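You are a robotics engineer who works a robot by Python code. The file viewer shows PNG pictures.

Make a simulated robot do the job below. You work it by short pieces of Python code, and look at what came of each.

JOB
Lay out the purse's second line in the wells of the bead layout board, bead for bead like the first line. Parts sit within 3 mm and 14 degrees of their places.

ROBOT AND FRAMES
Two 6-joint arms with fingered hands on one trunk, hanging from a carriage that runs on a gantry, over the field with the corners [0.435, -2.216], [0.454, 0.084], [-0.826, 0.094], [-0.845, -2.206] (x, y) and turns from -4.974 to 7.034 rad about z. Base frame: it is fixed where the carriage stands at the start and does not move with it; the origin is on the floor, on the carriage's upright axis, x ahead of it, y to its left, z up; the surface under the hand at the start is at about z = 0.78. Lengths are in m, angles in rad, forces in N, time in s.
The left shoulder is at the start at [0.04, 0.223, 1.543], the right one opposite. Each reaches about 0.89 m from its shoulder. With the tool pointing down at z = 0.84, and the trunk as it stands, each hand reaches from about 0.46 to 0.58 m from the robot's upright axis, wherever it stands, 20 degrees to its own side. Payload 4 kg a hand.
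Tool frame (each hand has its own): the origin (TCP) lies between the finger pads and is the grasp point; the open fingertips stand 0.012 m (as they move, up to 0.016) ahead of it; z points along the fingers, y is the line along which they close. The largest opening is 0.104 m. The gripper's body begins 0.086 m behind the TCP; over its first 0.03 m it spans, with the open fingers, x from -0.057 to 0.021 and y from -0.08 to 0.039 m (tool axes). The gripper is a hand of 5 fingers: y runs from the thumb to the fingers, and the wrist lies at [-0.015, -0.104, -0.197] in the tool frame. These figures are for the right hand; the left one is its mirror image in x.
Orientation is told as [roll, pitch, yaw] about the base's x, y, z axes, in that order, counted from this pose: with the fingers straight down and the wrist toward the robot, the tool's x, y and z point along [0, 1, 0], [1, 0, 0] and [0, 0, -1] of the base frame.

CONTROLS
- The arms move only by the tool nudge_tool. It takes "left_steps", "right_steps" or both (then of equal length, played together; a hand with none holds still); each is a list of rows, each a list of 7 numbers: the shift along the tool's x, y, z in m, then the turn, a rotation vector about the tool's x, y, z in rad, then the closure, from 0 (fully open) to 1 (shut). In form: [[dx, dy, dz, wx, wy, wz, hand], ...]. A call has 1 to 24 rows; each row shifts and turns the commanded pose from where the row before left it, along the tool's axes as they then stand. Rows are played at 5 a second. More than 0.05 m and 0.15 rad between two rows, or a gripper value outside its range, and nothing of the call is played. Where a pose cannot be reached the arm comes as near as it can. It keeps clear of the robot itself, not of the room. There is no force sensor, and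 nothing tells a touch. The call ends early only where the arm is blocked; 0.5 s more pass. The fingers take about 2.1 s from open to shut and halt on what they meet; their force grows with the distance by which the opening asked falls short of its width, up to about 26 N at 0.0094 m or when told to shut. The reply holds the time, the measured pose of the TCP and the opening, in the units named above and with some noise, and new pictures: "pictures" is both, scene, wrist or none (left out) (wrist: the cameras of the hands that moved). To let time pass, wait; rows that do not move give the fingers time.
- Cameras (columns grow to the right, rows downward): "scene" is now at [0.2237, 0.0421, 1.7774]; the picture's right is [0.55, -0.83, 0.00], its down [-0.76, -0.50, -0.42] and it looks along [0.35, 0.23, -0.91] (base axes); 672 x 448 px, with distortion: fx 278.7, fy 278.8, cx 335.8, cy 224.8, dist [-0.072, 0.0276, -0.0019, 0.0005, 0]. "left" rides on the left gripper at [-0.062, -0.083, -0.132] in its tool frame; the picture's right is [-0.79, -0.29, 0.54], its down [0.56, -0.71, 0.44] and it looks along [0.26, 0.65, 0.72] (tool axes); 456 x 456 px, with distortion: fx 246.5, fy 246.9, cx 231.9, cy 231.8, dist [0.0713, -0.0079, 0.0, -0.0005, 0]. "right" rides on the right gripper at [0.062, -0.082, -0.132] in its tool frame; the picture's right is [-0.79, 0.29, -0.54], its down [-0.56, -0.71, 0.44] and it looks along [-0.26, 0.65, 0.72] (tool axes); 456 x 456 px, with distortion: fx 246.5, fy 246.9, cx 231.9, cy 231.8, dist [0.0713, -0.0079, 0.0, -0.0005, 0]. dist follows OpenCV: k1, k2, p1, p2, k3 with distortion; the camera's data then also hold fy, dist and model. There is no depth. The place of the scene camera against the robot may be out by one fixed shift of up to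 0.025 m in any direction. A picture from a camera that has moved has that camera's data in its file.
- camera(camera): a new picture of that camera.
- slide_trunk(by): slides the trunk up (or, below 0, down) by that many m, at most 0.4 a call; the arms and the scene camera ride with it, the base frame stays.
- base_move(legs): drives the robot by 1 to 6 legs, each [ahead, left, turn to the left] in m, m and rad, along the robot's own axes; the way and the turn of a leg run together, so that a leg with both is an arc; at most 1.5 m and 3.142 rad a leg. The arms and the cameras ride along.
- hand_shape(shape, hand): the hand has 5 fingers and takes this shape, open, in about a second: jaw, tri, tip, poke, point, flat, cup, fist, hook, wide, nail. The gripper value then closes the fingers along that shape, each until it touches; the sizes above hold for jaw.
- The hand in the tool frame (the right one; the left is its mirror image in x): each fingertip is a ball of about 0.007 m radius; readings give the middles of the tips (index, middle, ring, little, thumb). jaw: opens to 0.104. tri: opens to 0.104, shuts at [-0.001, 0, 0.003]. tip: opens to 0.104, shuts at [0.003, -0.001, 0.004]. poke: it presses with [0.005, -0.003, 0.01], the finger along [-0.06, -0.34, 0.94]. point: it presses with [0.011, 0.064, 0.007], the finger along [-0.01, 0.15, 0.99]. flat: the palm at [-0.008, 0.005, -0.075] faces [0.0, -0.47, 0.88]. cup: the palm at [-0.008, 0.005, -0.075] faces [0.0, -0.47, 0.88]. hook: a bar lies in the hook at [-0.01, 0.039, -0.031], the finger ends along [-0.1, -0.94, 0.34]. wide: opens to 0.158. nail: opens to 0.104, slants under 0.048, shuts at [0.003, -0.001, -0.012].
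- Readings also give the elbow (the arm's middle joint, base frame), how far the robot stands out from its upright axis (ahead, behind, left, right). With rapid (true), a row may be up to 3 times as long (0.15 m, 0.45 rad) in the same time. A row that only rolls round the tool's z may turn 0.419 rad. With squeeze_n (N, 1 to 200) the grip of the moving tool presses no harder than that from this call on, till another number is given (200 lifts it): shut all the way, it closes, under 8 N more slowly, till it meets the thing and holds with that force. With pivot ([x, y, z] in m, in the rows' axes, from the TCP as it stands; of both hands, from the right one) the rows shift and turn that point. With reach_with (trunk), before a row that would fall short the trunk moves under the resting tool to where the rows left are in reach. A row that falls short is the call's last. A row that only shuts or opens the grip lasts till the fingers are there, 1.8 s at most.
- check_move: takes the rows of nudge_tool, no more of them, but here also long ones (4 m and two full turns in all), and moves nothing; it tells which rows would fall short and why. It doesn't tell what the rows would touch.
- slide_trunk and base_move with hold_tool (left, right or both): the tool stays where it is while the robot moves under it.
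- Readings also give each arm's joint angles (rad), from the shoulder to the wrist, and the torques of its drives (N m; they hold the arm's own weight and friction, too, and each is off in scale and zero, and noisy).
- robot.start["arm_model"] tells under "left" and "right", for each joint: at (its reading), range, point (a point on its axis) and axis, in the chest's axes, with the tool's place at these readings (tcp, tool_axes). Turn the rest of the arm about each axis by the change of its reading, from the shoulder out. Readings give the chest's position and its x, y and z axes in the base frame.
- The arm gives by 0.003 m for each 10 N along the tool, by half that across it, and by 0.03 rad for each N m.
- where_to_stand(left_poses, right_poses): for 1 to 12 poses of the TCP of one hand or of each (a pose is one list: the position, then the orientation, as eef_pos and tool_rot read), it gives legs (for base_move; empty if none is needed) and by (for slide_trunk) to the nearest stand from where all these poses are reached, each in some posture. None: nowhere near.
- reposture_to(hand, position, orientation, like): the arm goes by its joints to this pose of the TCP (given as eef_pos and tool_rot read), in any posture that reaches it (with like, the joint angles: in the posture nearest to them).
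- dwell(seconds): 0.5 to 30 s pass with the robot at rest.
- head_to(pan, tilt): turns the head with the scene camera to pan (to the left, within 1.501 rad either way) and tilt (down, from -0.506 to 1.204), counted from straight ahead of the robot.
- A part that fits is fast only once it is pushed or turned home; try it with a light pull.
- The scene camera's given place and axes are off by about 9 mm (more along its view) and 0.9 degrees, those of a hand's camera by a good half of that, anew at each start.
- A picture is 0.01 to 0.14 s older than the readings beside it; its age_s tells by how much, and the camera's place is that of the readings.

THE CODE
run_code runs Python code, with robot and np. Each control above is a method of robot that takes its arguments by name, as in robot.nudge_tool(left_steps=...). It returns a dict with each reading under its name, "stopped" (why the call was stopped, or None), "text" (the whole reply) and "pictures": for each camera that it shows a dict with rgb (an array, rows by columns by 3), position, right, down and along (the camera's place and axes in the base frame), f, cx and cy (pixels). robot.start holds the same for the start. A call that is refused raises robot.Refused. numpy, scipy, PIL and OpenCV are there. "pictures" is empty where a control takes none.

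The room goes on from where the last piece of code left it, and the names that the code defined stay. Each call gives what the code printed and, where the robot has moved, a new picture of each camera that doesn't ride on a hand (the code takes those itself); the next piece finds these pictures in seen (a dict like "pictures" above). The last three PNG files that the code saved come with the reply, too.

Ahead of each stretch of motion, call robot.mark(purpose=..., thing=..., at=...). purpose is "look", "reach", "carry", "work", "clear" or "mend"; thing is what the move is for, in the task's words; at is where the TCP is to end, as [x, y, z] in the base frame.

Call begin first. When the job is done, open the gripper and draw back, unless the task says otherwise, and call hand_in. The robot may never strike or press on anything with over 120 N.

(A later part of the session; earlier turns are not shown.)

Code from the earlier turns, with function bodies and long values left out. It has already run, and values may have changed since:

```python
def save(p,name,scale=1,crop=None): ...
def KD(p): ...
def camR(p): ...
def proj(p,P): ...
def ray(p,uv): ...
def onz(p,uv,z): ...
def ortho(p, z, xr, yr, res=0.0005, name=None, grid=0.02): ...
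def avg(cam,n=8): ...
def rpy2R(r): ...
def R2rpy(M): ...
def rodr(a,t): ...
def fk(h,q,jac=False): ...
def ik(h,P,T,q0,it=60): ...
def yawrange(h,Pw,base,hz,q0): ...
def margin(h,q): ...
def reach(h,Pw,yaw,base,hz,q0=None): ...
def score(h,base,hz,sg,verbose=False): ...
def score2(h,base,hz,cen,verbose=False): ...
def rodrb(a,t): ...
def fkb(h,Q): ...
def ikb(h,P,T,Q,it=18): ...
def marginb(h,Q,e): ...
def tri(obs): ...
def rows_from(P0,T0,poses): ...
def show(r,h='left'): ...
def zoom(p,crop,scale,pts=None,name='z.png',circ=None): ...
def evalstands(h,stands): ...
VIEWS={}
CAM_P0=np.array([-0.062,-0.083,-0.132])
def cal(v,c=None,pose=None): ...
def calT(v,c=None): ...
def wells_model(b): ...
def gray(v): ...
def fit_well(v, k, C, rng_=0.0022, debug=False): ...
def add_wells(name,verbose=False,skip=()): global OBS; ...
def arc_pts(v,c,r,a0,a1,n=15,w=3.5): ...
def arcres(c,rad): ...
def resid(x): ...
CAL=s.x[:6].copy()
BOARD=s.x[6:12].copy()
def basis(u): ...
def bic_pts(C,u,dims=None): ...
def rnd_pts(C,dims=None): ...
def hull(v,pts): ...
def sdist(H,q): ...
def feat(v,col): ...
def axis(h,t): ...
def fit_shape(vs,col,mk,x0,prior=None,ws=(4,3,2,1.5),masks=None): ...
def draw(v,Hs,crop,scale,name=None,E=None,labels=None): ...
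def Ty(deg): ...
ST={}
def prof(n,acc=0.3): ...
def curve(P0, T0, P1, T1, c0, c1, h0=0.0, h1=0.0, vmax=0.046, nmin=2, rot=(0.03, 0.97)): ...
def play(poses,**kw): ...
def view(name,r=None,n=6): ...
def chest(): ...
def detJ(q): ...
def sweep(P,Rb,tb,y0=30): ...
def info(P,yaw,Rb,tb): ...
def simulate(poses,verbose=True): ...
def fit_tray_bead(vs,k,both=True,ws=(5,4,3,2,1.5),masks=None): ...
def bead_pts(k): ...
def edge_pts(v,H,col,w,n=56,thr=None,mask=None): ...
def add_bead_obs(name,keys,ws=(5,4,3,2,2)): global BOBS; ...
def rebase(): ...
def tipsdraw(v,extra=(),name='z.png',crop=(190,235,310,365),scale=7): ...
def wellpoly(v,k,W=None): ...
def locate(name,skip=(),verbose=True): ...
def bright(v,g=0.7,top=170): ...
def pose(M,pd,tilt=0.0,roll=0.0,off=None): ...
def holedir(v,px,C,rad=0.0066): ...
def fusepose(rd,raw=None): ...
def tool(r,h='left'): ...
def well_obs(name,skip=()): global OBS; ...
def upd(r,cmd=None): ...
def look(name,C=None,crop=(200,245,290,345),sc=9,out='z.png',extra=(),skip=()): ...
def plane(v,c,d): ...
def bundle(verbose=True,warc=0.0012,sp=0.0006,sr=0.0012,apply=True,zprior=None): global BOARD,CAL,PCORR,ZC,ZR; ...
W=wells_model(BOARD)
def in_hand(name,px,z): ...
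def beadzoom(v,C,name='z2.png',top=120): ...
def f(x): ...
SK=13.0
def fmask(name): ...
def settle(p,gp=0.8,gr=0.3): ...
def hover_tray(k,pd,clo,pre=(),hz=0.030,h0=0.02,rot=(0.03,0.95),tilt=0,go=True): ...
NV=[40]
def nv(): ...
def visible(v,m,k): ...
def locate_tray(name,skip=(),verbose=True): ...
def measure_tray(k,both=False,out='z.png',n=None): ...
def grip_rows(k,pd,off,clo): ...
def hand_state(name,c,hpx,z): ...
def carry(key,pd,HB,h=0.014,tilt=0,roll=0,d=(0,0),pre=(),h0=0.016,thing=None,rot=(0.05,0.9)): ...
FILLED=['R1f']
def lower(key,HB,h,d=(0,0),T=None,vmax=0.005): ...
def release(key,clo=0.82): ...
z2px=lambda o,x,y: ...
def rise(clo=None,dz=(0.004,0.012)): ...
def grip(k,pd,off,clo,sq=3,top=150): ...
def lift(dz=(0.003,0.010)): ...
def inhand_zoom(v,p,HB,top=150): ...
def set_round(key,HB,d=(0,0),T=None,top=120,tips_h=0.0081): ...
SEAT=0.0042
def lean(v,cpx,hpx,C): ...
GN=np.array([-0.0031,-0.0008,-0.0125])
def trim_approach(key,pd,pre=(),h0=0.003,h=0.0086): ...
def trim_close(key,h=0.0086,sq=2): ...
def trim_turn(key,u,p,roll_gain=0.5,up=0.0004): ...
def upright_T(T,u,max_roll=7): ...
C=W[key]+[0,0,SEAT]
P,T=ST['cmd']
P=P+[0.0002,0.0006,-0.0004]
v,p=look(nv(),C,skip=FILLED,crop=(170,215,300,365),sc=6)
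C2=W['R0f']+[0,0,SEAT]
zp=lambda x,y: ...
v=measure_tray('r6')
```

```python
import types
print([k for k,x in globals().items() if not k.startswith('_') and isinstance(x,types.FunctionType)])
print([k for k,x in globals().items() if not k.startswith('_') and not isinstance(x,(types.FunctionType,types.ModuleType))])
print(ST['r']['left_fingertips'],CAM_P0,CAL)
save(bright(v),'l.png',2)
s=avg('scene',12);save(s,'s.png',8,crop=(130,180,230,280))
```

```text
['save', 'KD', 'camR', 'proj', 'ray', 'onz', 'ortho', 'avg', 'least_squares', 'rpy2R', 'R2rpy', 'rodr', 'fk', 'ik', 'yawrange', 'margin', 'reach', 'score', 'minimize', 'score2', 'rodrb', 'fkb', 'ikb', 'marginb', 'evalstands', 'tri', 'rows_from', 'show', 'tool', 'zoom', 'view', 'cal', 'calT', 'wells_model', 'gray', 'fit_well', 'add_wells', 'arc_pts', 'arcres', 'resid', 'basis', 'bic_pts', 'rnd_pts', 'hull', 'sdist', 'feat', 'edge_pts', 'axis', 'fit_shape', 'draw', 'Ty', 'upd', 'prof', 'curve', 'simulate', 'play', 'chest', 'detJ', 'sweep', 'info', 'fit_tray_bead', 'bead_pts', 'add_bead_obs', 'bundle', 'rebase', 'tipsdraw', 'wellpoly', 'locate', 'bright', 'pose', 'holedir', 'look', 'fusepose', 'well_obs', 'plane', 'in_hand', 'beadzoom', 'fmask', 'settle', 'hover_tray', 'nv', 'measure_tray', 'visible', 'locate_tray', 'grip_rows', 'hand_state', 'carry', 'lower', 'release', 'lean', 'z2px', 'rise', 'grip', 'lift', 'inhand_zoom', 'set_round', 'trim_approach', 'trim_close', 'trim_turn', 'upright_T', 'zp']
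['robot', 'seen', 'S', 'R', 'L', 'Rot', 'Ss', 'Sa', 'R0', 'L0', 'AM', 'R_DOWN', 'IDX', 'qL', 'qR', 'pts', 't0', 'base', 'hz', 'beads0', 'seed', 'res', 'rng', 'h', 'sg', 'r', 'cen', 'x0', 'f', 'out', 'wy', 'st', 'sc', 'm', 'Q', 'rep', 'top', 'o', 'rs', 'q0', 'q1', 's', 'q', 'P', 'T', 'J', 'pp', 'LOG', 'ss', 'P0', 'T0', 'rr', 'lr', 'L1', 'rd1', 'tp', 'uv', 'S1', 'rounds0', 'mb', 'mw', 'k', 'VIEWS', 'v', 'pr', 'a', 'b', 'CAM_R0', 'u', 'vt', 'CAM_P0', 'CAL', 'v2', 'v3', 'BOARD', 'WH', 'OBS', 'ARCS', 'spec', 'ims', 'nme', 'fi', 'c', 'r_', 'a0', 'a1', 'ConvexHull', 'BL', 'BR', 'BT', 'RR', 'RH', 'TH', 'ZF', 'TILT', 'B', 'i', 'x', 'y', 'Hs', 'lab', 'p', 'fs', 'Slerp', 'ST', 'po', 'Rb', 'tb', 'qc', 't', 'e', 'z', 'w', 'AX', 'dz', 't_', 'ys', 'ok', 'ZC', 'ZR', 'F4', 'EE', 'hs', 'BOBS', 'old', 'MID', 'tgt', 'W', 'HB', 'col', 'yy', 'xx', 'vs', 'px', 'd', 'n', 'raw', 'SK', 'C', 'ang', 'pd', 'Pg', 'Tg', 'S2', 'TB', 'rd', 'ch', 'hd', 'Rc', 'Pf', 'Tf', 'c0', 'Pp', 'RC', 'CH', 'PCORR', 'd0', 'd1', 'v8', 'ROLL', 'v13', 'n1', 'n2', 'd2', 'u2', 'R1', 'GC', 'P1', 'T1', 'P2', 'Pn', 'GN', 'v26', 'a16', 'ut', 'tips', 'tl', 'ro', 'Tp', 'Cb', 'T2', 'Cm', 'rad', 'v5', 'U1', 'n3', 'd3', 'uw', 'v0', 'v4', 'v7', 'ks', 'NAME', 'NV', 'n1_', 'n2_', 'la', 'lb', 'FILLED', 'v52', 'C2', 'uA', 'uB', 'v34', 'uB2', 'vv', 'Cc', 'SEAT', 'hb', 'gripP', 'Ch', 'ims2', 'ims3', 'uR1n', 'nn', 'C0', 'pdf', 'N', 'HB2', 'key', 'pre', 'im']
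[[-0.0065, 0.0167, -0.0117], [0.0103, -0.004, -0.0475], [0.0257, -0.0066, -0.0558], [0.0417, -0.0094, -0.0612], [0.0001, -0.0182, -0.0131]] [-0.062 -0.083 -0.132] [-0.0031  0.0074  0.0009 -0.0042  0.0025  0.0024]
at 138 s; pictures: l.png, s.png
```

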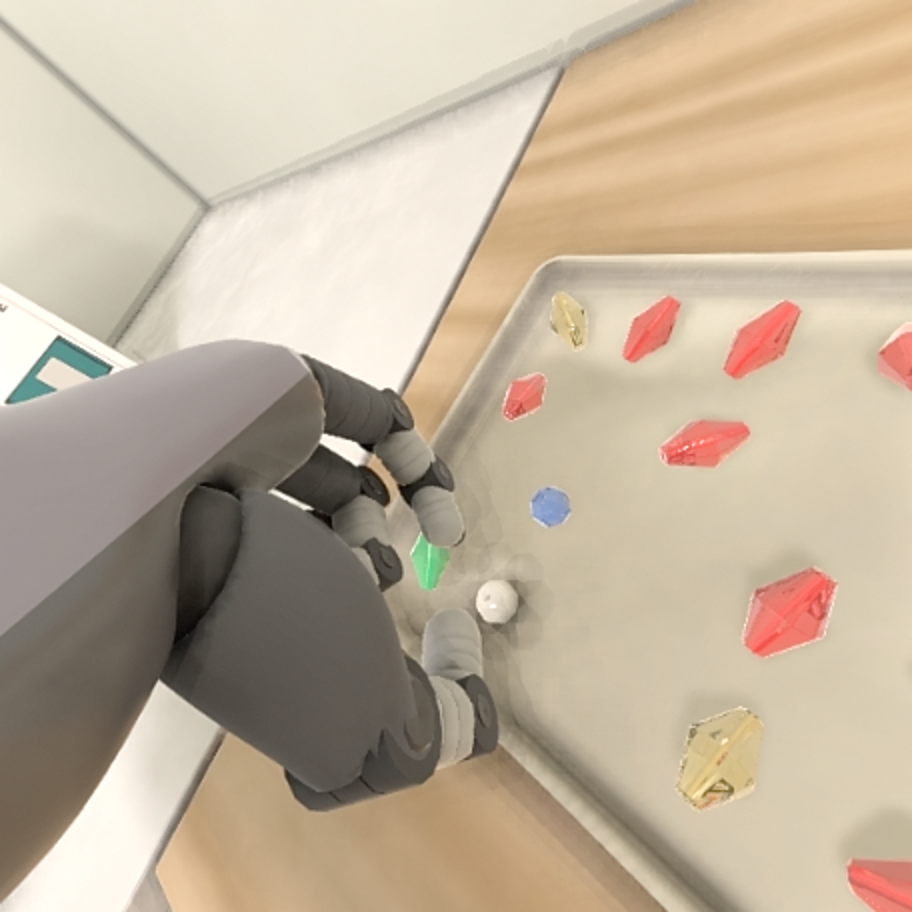

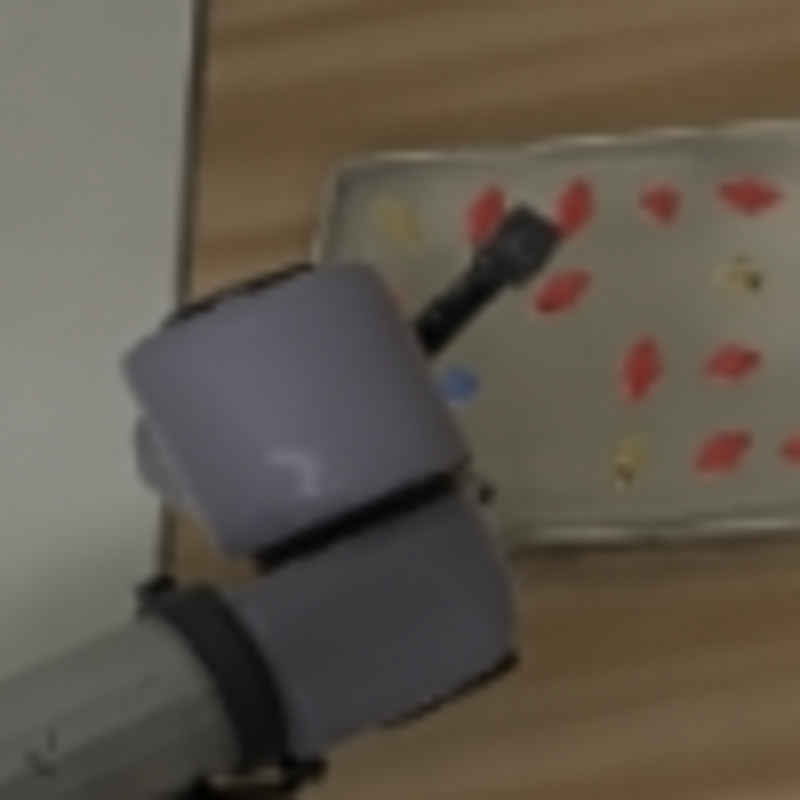

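```python
vt=calT(VIEWS[ 'v%d'%NV[0]])
def onx(px,x):
    d=ray(vt,(px[0]/2-.25,px[1]/2-.25))[0];return vt['position']+d*(x-vt['position'][0])/d[0]
for nm,px,xs in [('iDIP',(441,473),(-0.013,-0.015,-0.017)),('iPIP',(397,407),(-0.015,-0.017,-0.019)),('mPIP',(375,485),(0.003,0.001,-0.001)),('mDIP',(388,566),(0.004,0.002,0.0)),('tIP',(487,713),(-0.007,-0.009,-0.011)),('inail',(462,536),(-0.005,-0.0065,-0.008))]:
    print(nm,[(onx(px,x)*1000).round(1).tolist() for x in xs])
zoom(bright(avg('left',12),0.7,150),(130,160,270,410),4,proj(vt,np.array(ST['r']['left_fingertips'])),name='z.png');
```

```text
iDIP [[-13.0, 35.8, -12.3], [-15.0, 31.5, -16.8], [-17.0, 27.2, -21.4]]
iPIP [[-15.0, 53.2, -32.8], [-17.0, 48.1, -36.7], [-19.0, 42.9, -40.6]]
mPIP [[3.0, 32.7, -29.2], [1.0, 29.5, -32.2], [-1.0, 26.3, -35.2]]
mDIP [[4.0, 1.5, -30.5], [2.0, -0.8, -33.4], [0.0, -3.0, -36.3]]
tIP [[-7.0, -41.9, -20.1], [-9.0, -43.1, -24.0], [-11.0, -44.3, -27.8]]
inail [[-5.0, 20.8, 4.6], [-6.5, 18.4, 1.3], [-8.0, 16.0, -2.1]]
at 138 s; pictures: z.png
```

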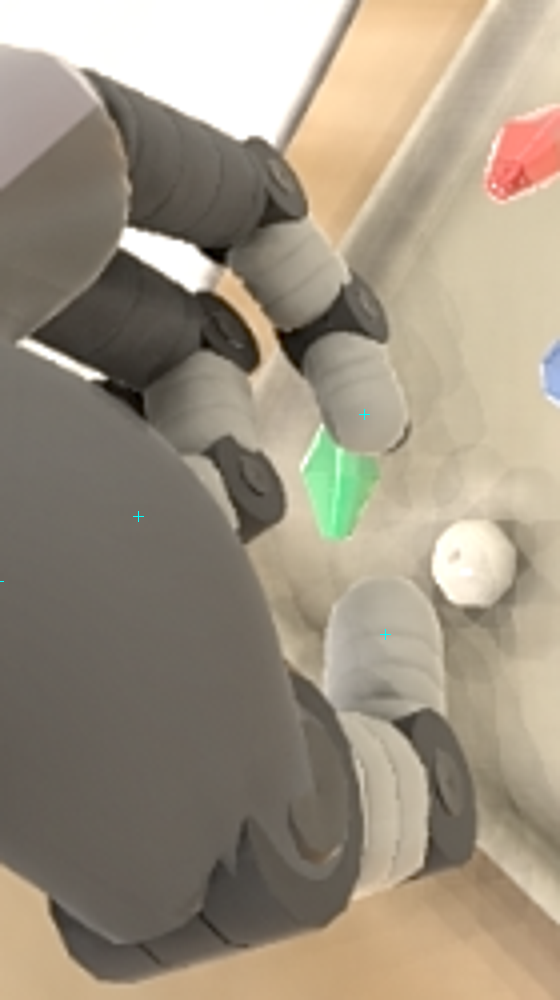

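```python
n,t,v=grip('r6',42,0.0030,0.80,sq=3,top=200)
```

```text
t 140.8 stop None pos [0.5263 0.3503 0.7818] yaw 54.5 err mm [-0.1  0.2 -0.3] mrad [-2.  2. -7.] w 0.0099
[-0.0071, 0.0093, -0.0114] [0.0002, -0.0144, -0.0149] [-0.27, 12.05, 0.06, 2.78, -1.2, -0.29, 0.15]
v80 landmarks ['b2', 'b3', 'b9', 'b11', 'b13'] true-read [ 0.8 -0.2  0.5 -0.2 -0.5  0.8] res 0.53
bead in tool if unmoved [-0.0025 -0.0012 -0.0094]
px if unmoved [225.2485 291.0054]
at 141 s; pictures: scene, z2.png
```

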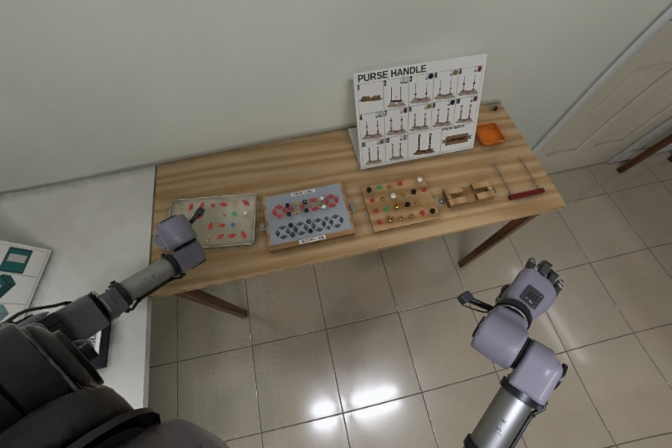

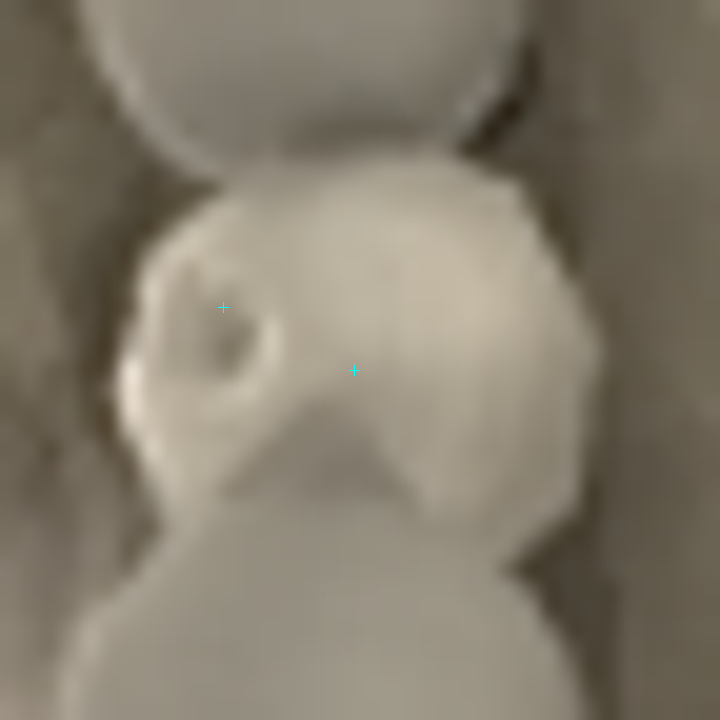

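```python
HB=t.copy();key='R2f'
carry(key,42,HB,h=0.013,pre=lift(),thing='white round bead')
n=nv();v,p=look(n,None,skip=FILLED,crop=(170,215,300,365),sc=6);print('bead-well',((p[0]+p[1]@HB-W[key])*1000).round(1),ST['r']['left_fingertips'][0],ST['r']['left_fingertips'][4]);inhand_zoom(v,p,HB,top=240)
```

```text
sim n 16 err 0.0000 maxdq 0.13 lim/det [ 0.26 22.38] True
bead heights [-2, 5, 10, 14, 17, 21, 23, 25, 26, 27, 27, 27, 25, 22, 18, 13]
t 144.5 stop None pos [ 0.4916 -0.0954  0.7985] yaw 54.5 err mm [-1.  -0.8 -1.4] mrad [-1.  2. -7.] w 0.0074
v81 wells 2 true-read mm/mrad [ 1.2  0.   0.5 -0.  -0.  -0. ] res 0.23
true-cmd [ 0.2 -0.8 -0.9] tq [15.21, -1.81, 0.09, 5.66, -1.41, -0.17, 0.18]
bead-well [ 0.2 -0.8 12.1] [-0.0074, 0.0089, -0.0118] [0.0002, -0.0138, -0.0135]
at 144 s; pictures: scene, z.png, z2.png
```

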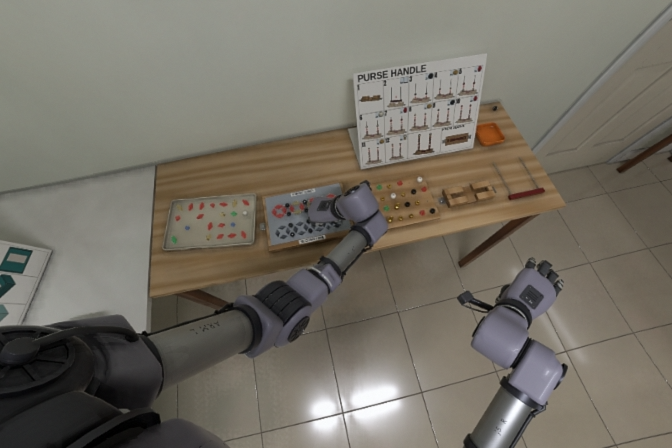

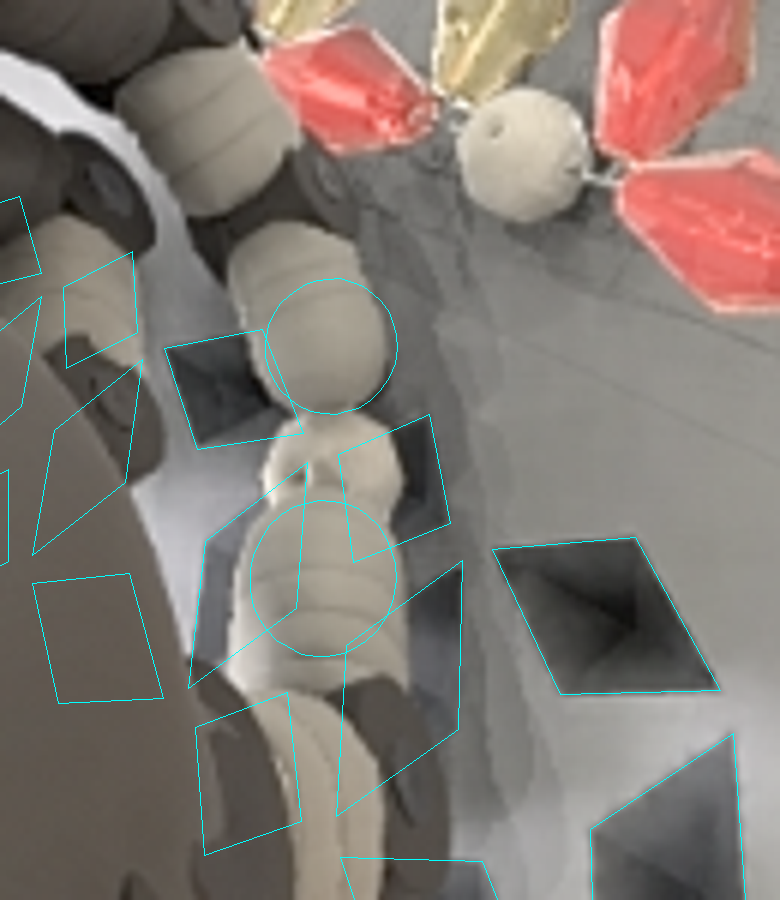

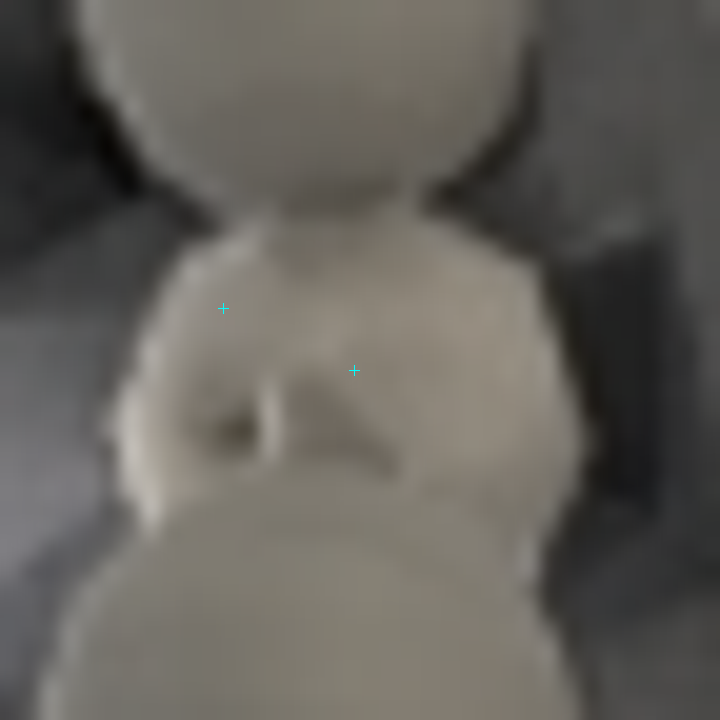

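```python
o=(208,273)
a_=np.array([-np.sin(np.radians(SK)),np.cos(np.radians(SK)),0])
print('at grip');hand_state('v80',z2px(o,357,378),z2px(o,218,330),-0.0094)
for z in (-0.0094,-0.0084,-0.0074,-0.0064):
    H2,ut,la,lb=hand_state(n,z2px(o,347,438),z2px(o,224,420),z);print('   a',H2@a_, np.linalg.norm(H2-np.array([-0.0074,0.0093,-0.0118])),np.linalg.norm(H2-np.array([0.0002,-0.0141,-0.0132])))
zoom(bright(avg('left',16),1.0,200),(238,222,278,258),20,name='z.png');
```

```text
at grip
HB [-0.0025 -0.0015 -0.0094] lean toward index -2.9, toward little finger 2.5
HB [-0.0016 -0.0031 -0.0094] lean toward index -11.0, toward little finger -1.3
   a -0.0026201704511405097 0.013857890128128327 0.011814068663915775
HB [-0.0011 -0.0025 -0.0084] lean toward index -10.9, toward little finger -1.0
   a -0.002156863318180989 0.013775720697942211 0.012651534600847607
HB [-0.0006 -0.0019 -0.0074] lean toward index -10.8, toward little finger -0.7
   a -0.0016935561852214687 0.013811395791652647 0.0135574794168644
HB [-0.0001 -0.0013 -0.0064] lean toward index -10.7, toward little finger -0.4
   a -0.0012302490522619481 0.013964012235069748 0.014519090176126388
at 144 s; pictures: z.png
```

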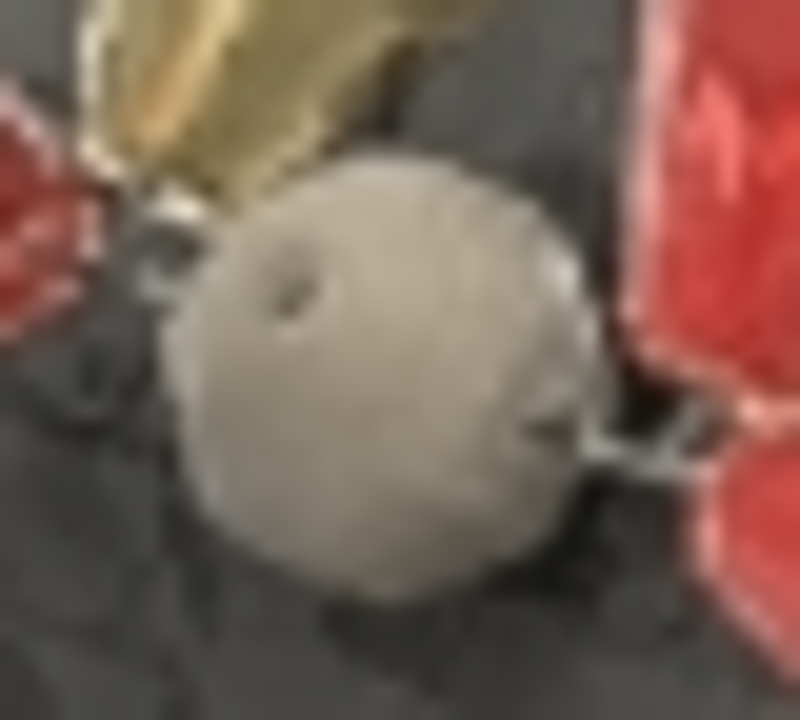

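```python
HB=np.array([-0.0008,-0.0021,-0.0078]);settle(p,0.8)
_,Tp=pose(W[key],42,0,4.5,HB);d=-0.0003*np.array([np.cos(np.radians(42)),np.sin(np.radians(42))])
play(lower(key,HB,0.0052,d,Tp))
n=nv();v,p=look(n,None,skip=FILLED+[key],crop=(170,215,300,365),sc=6);print('bead-well',((p[0]+p[1]@HB-W[key])*1000).round(1),ST['r']['left_fingertips'][0],ST['r']['left_fingertips'][4]);inhand_zoom(v,p,HB,top=200)
```

```text
t 145.4 stop None pos [ 0.4929 -0.0954  0.7935] yaw 55.1 err mm [-1.   0.2 -0. ] mrad [2. 1. 0.] w 0.0075
v82 wells 3 true-read mm/mrad [ 1.5 -0.4  0.2  0.2 -0.   0.7] res 4.98
true-cmd [ 0.4 -0.3  0.2] tq [14.03, -0.72, 0.18, 5.12, -1.24, -0.44, 0.06]
bead-well [ 0.2 -0.5  5.4] [-0.0074, 0.0089, -0.0118] [0.0002, -0.0138, -0.0135]
at 145 s; pictures: scene, z.png, z2.png
```

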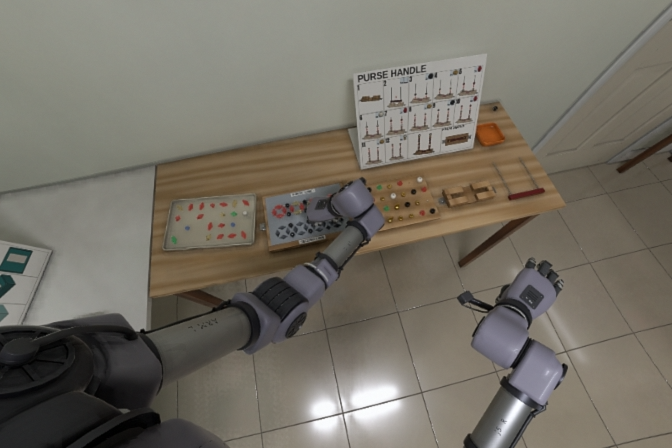

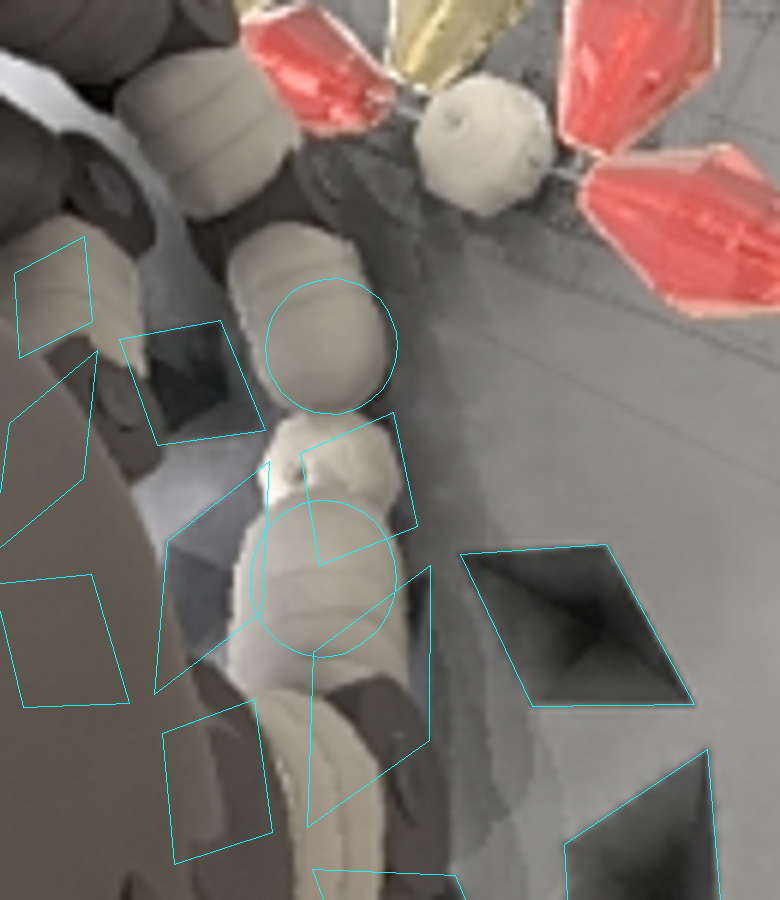

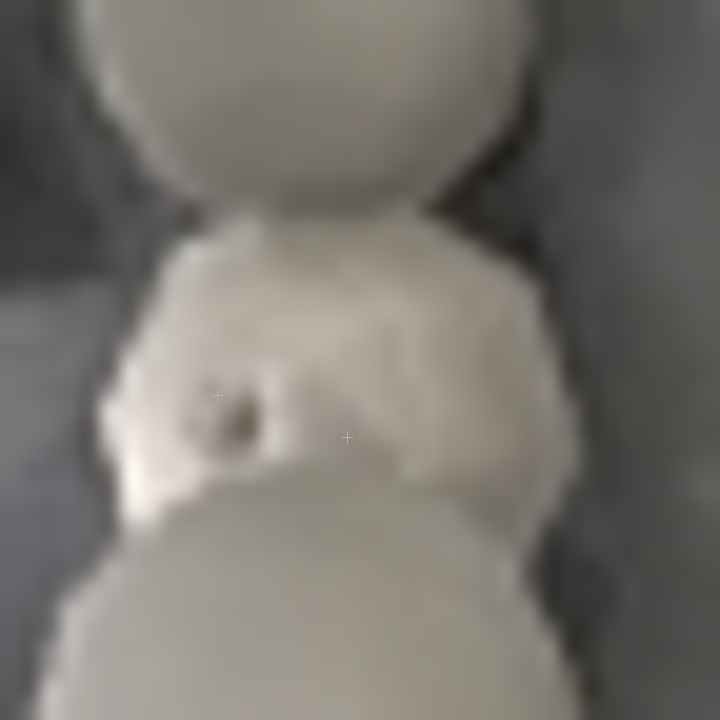

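```python
P,T=ST['cmd'];P=P+[-0.0003,0.0002,-0.0005]
play([(P,T,1.0)])
release(key);C=W[key]+[0,0,SEAT]
v,p=look(nv(),C,skip=FILLED,crop=(170,215,300,365),sc=6);beadzoom(v,C,top=220)
```

```text
t 145.8 stop None pos [ 0.4931 -0.0955  0.7941] yaw 55.1 err mm [-0.5 -0.2  1. ] mrad [0. 0. 1.] w 0.0075
t 147.2 stop None pos [ 0.4918 -0.0952  0.7933] yaw 55.0 err mm [-1.8  0.1  0.2] mrad [ 4. -1.  0.] w 0.0178
v83 wells 2 true-read mm/mrad [ 0.2 -0.9 -0.3  0.   0.  -0. ] res 0.08
true-cmd [-1.6 -0.8 -0.1] tq [14.19, 1.72, 0.09, 5.18, -1.96, -0.22, 0.24]
tips-C [[12.8, 9.2, 3.7], [-10.7, -13.2, 6.6]] mid [ 1.1 -2.   5.1] tips over board [ 7.9 10.8]
crop origin [207 272] centre [225.8898 290.67  ] upright hole px [219.7629 288.5109]
at 147 s; pictures: scene, z.png, z2.png
```

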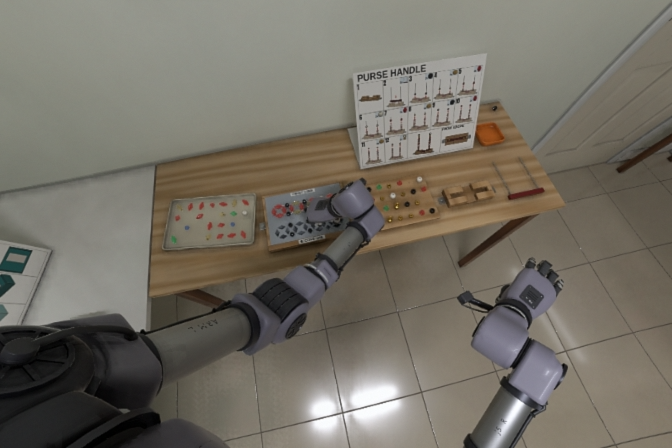

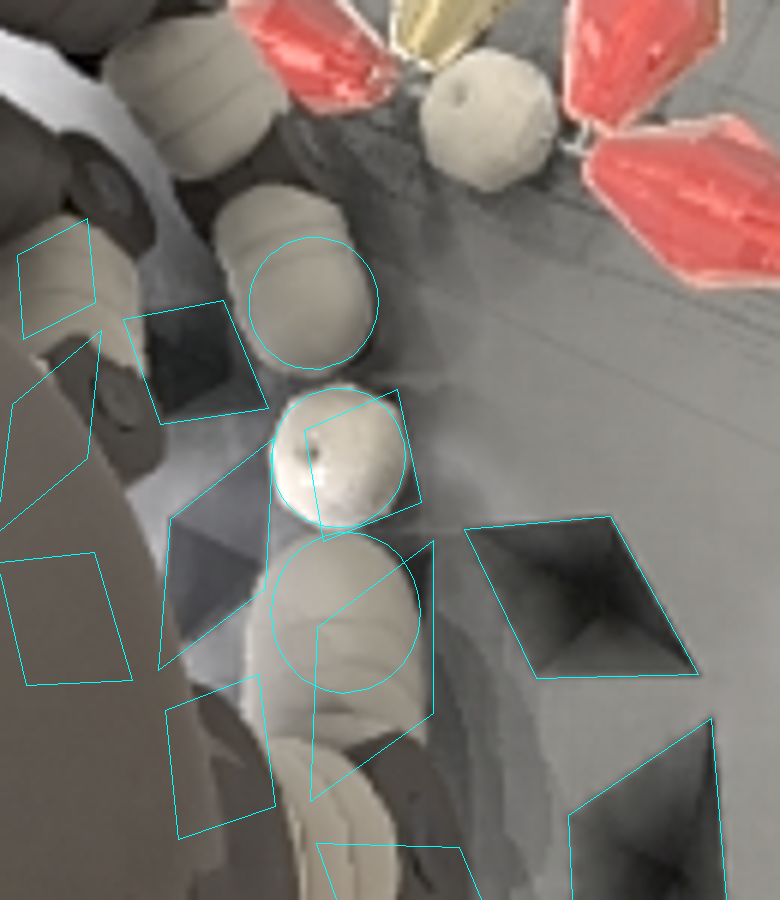

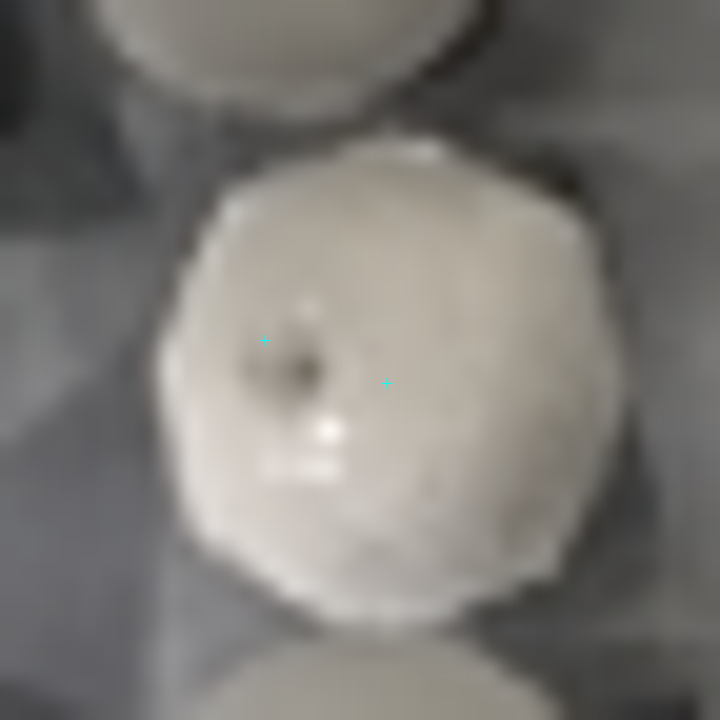

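```python
lean(v,z2px((207,272),391,383),z2px((207,272),284,370),C)
po=hover_tray('r5',5,0.80,pre=rise(dz=(0.004,0.012)),go=False)
print([int(round(((a+b@GN)[2]-BOARD[2])*1000)) for a,b,c in po])
print([np.round(a+b@GN,3).tolist() for a,b,c in po])
```

```text
hole leans 9.5 toward -119 centre off mm [ 0.1 -0.1 -0.1]
sim n 10 err 0.0000 maxdq 0.14 lim/det [ 0.28 29.25] True
[13, 21, 29, 36, 38, 37, 36, 33, 29, 26]
[[0.496, -0.097, 0.81], [0.496, -0.097, 0.818], [0.499, -0.089, 0.826], [0.509, -0.059, 0.832], [0.522, -0.016, 0.834], [0.536, 0.027, 0.834], [0.55, 0.07, 0.832], [0.563, 0.112, 0.829], [0.573, 0.143, 0.826], [0.576, 0.153, 0.822]]
at 147 s; pictures: none, as the robot has not moved
```

```python
hover_tray('r5',5,0.80,pre=rise(dz=(0.004,0.012)))
v=measure_tray('r5')
im=ortho(bright(v),0.792,(0.47,0.65),(0.10,0.26),res=0.00022,name='o.png')
```

```text
sim n 10 err 0.0000 maxdq 0.14 lim/det [ 0.28 29.25] True
t 149.7 stop None pos [0.5758 0.1575 0.8106] yaw 18.0 err mm [-0.3  1.   1.3] mrad [ 4. -1. -0.] w 0.0203
v84 landmarks ['b7'] true-read [ 0.6 -0.   0.2 -0.  -0.1  0. ] res 0.05
v84 r5 shift mm [-0.3 -0.1] xy [0.576  0.1532] [('', 0.44, 51)] map h 0 true-cmd [0.4 1.  1.5]
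at 150 s; pictures: scene, z.png, o.png
```

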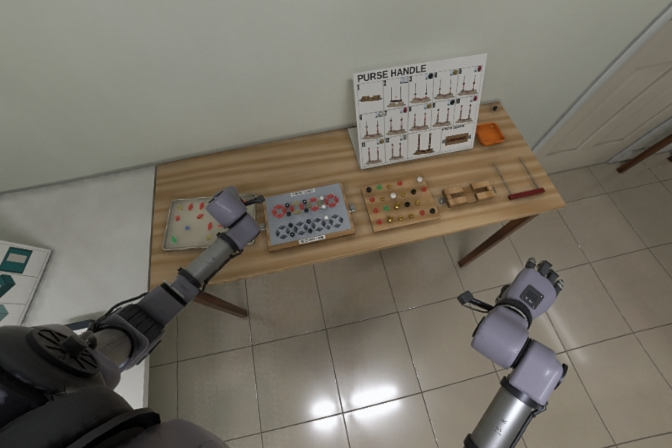

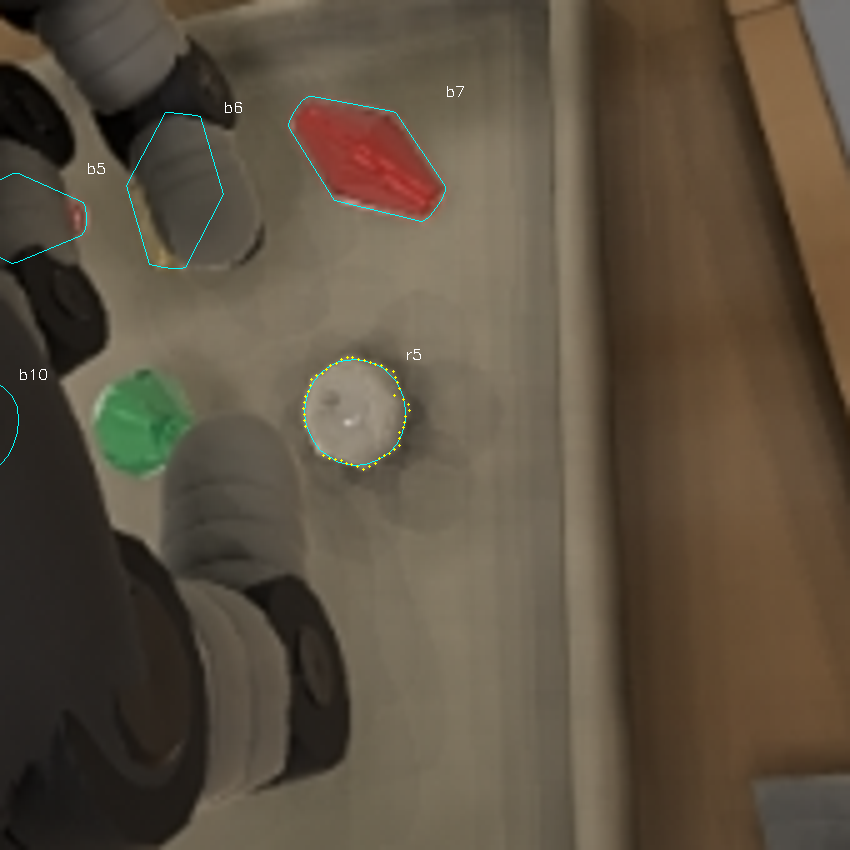

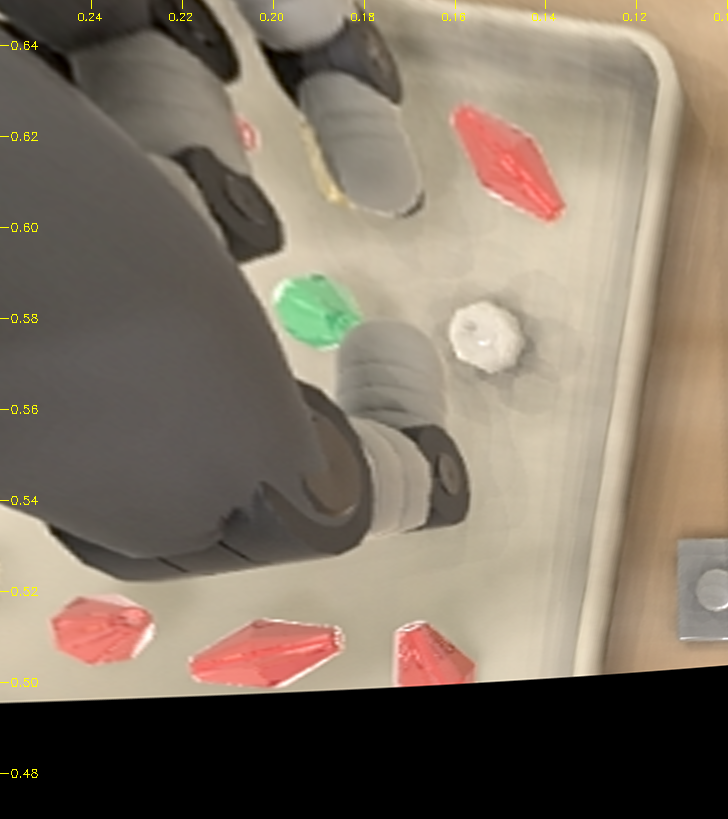

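```python
v84=v
n,t,v=grip('r5',13,0.0028,0.80,sq=3,top=220)
```

```text
t 152.1 stop None pos [0.5742 0.1568 0.7814] yaw 25.8 err mm [-1.2  0.5 -0.5] mrad [ 2.  3. -3.] w 0.0095
[-0.0069, 0.0091, -0.0121] [-0.0012, -0.0146, -0.0125] [6.19, 9.39, 0.14, 5.48, -1.31, 0.06, 0.14]
no landmarks
bead in tool if unmoved [-0.004   0.     -0.0102]
px if unmoved [225.7626 287.6758]
at 152 s; pictures: scene, z2.png
```

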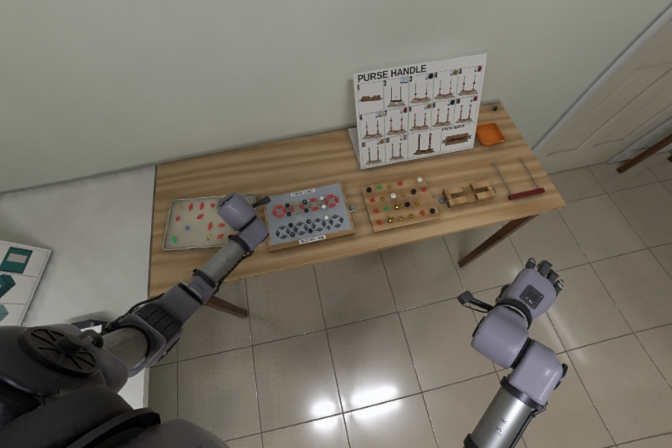

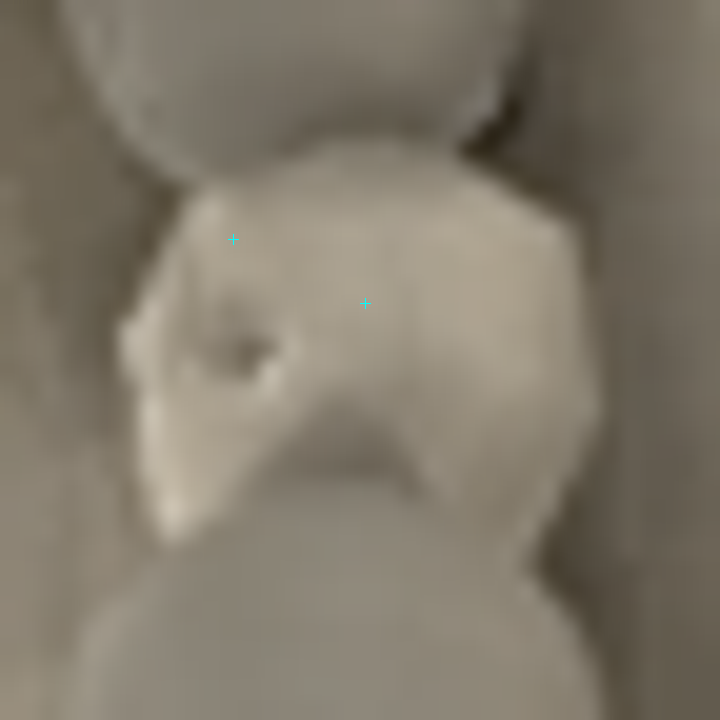

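```python
o=(208,273);HB,ut,la,lb=hand_state(n,z2px(o,360,372),z2px(o,238,345),-0.0096);key='R2n'
carry(key,-48,HB,h=0.013,pre=lift(),thing='white round bead')
n=nv();v,p=look(n,None,skip=FILLED,crop=(170,215,300,365),sc=6);print('bead-well',((p[0]+p[1]@HB-W[key])*1000).round(1),ST['r']['left_fingertips'][0],ST['r']['left_fingertips'][4]);inhand_zoom(v,p,HB,top=220)
```

```text
HB [-0.0028 -0.0015 -0.0096] lean toward index -9.5, toward little finger -1.6
sim n 14 err 0.0000 maxdq 0.17 lim/det [ 0.37 29.82] True
bead heights [-2, 5, 10, 15, 19, 22, 25, 26, 27, 27, 26, 23, 18, 13]
t 155.3 stop None pos [ 0.4642 -0.096   0.7983] yaw -35.0 err mm [-0.7 -0.4 -1.4] mrad [-1.  4.  1.] w 0.0094
v86 wells 2 true-read mm/mrad [-0.3  0.6 -0.1  0.   0.  -0. ] res 0.12
true-cmd [-1.   0.2 -1.4] tq [8.6, 0.6, -0.02, 6.65, -1.11, 0.72, 0.22]
bead-well [-1.   0.2 11.6] [-0.0069, 0.0091, -0.0121] [-0.0003, -0.0145, -0.0131]
at 155 s; pictures: scene, z.png, z2.png
```

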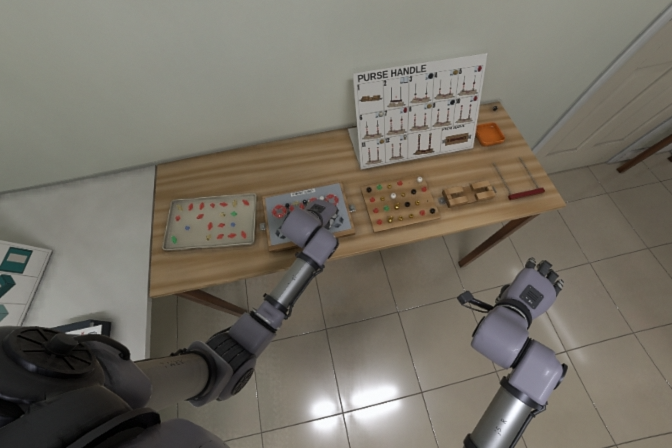

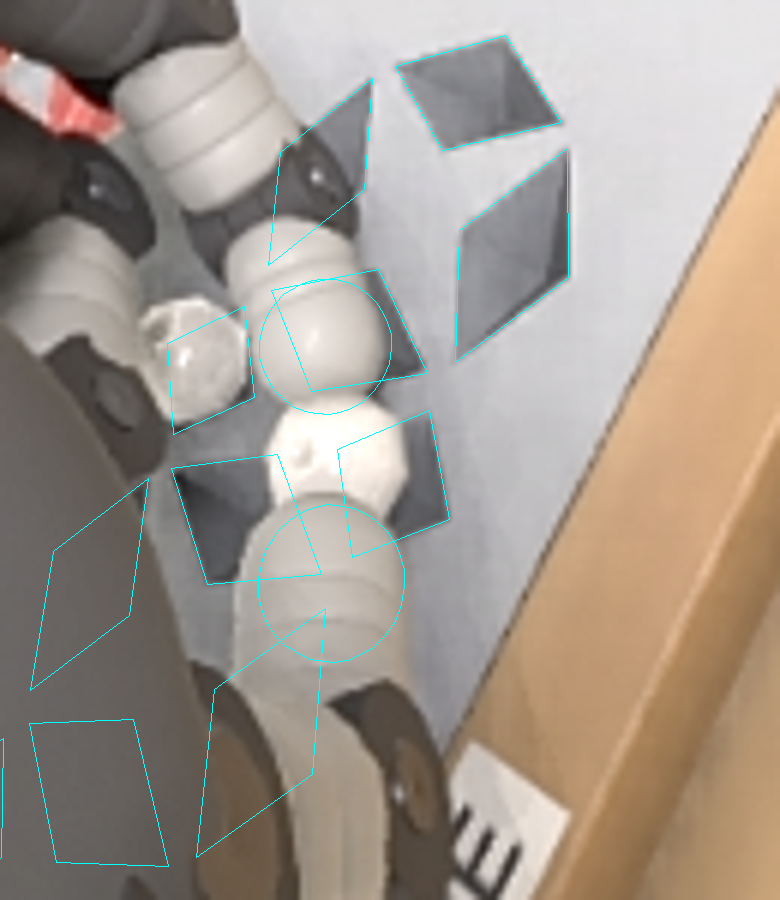

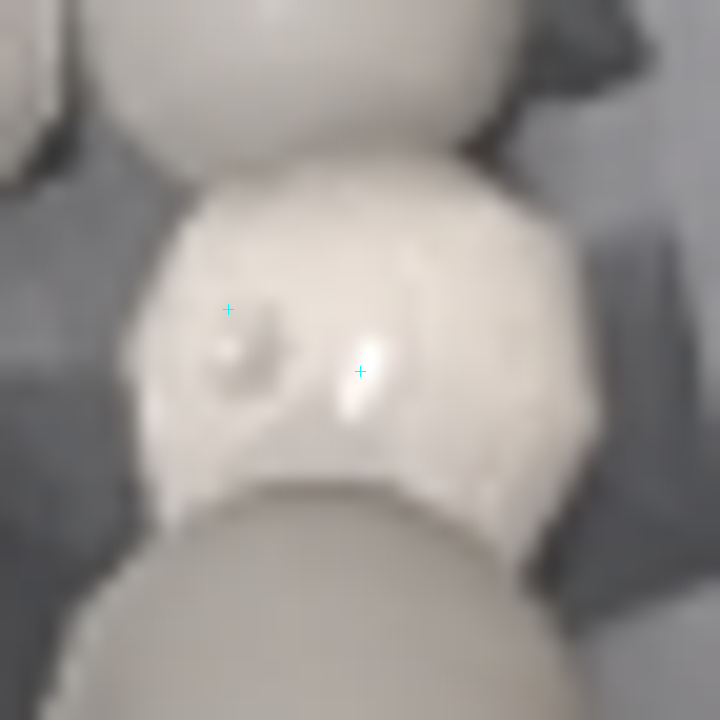

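```python
HB=in_hand(n,z2px(o,363,378),-0.0094);settle(p,0.8)
play(lower(key,HB,0.0058))
n=nv();view(n);p=locate(n,FILLED+[key]);e=p[0]+p[1]@HB-W[key];print('bead-well',(e*1000).round(1),ST['r']['left_joint torques'])
```

```text
t 156.1 stop None pos [ 0.4648 -0.096   0.7928] yaw -35.0 err mm [-0.  -0.3  0.1] mrad [-1.  3.  1.] w 0.0094
v87 wells 2 true-read mm/mrad [-0.7 -0.  -0.2  0.   0.  -0. ] res 0.16
bead-well [-0.7 -0.3  5.7] [9.59, 1.2, -0.03, 6.48, -1.03, 0.75, 0.17]
at 156 s; pictures: scene
```

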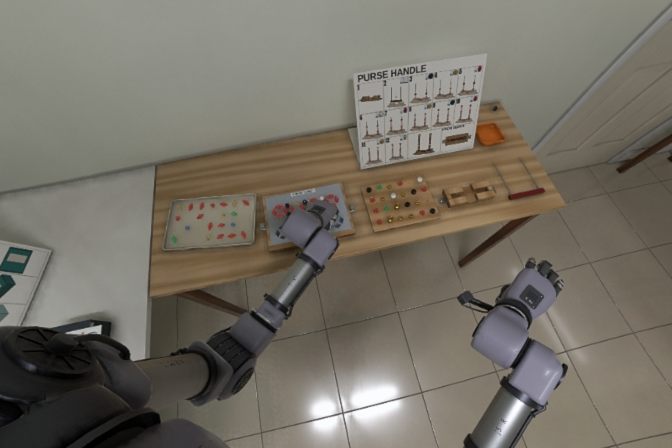

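```python
P,T=ST['cmd'];P=P+[0.0006,0.0004,-0.0003]
play([(P,T,1.0)])
release(key);C=W[key]+[0,0,SEAT]
v,p=look(nv(),C,skip=FILLED,crop=(170,215,300,365),sc=6);beadzoom(v,C,top=255)
```

```text
t 156.3 stop None pos [ 0.4649 -0.096   0.7928] yaw -35.0 err mm [-0.5 -0.7  0.4] mrad [-1.  3.  1.] w 0.0094
t 157.8 stop None pos [ 0.4649 -0.096   0.7928] yaw -35.0 err mm [-0.6 -0.7  0.4] mrad [-1.  3.  1.] w 0.0183
v88 wells 2 true-read mm/mrad [-0.7 -0.1 -0.2  0.   0.  -0. ] res 0.2
true-cmd [-1.2 -0.8  0.2] tq [9.12, 0.42, -0.14, 6.67, -1.08, 0.64, 0.19]
tips-C [[9.6, -12.7, 3.3], [-12.7, 11.1, 4.6]] mid [-1.6 -0.8  3.9] tips over board [7.5 8.8]
crop origin [208 274] centre [226.0602 292.202 ] upright hole px [219.8734 289.2778]
at 158 s; pictures: scene, z.png, z2.png
```

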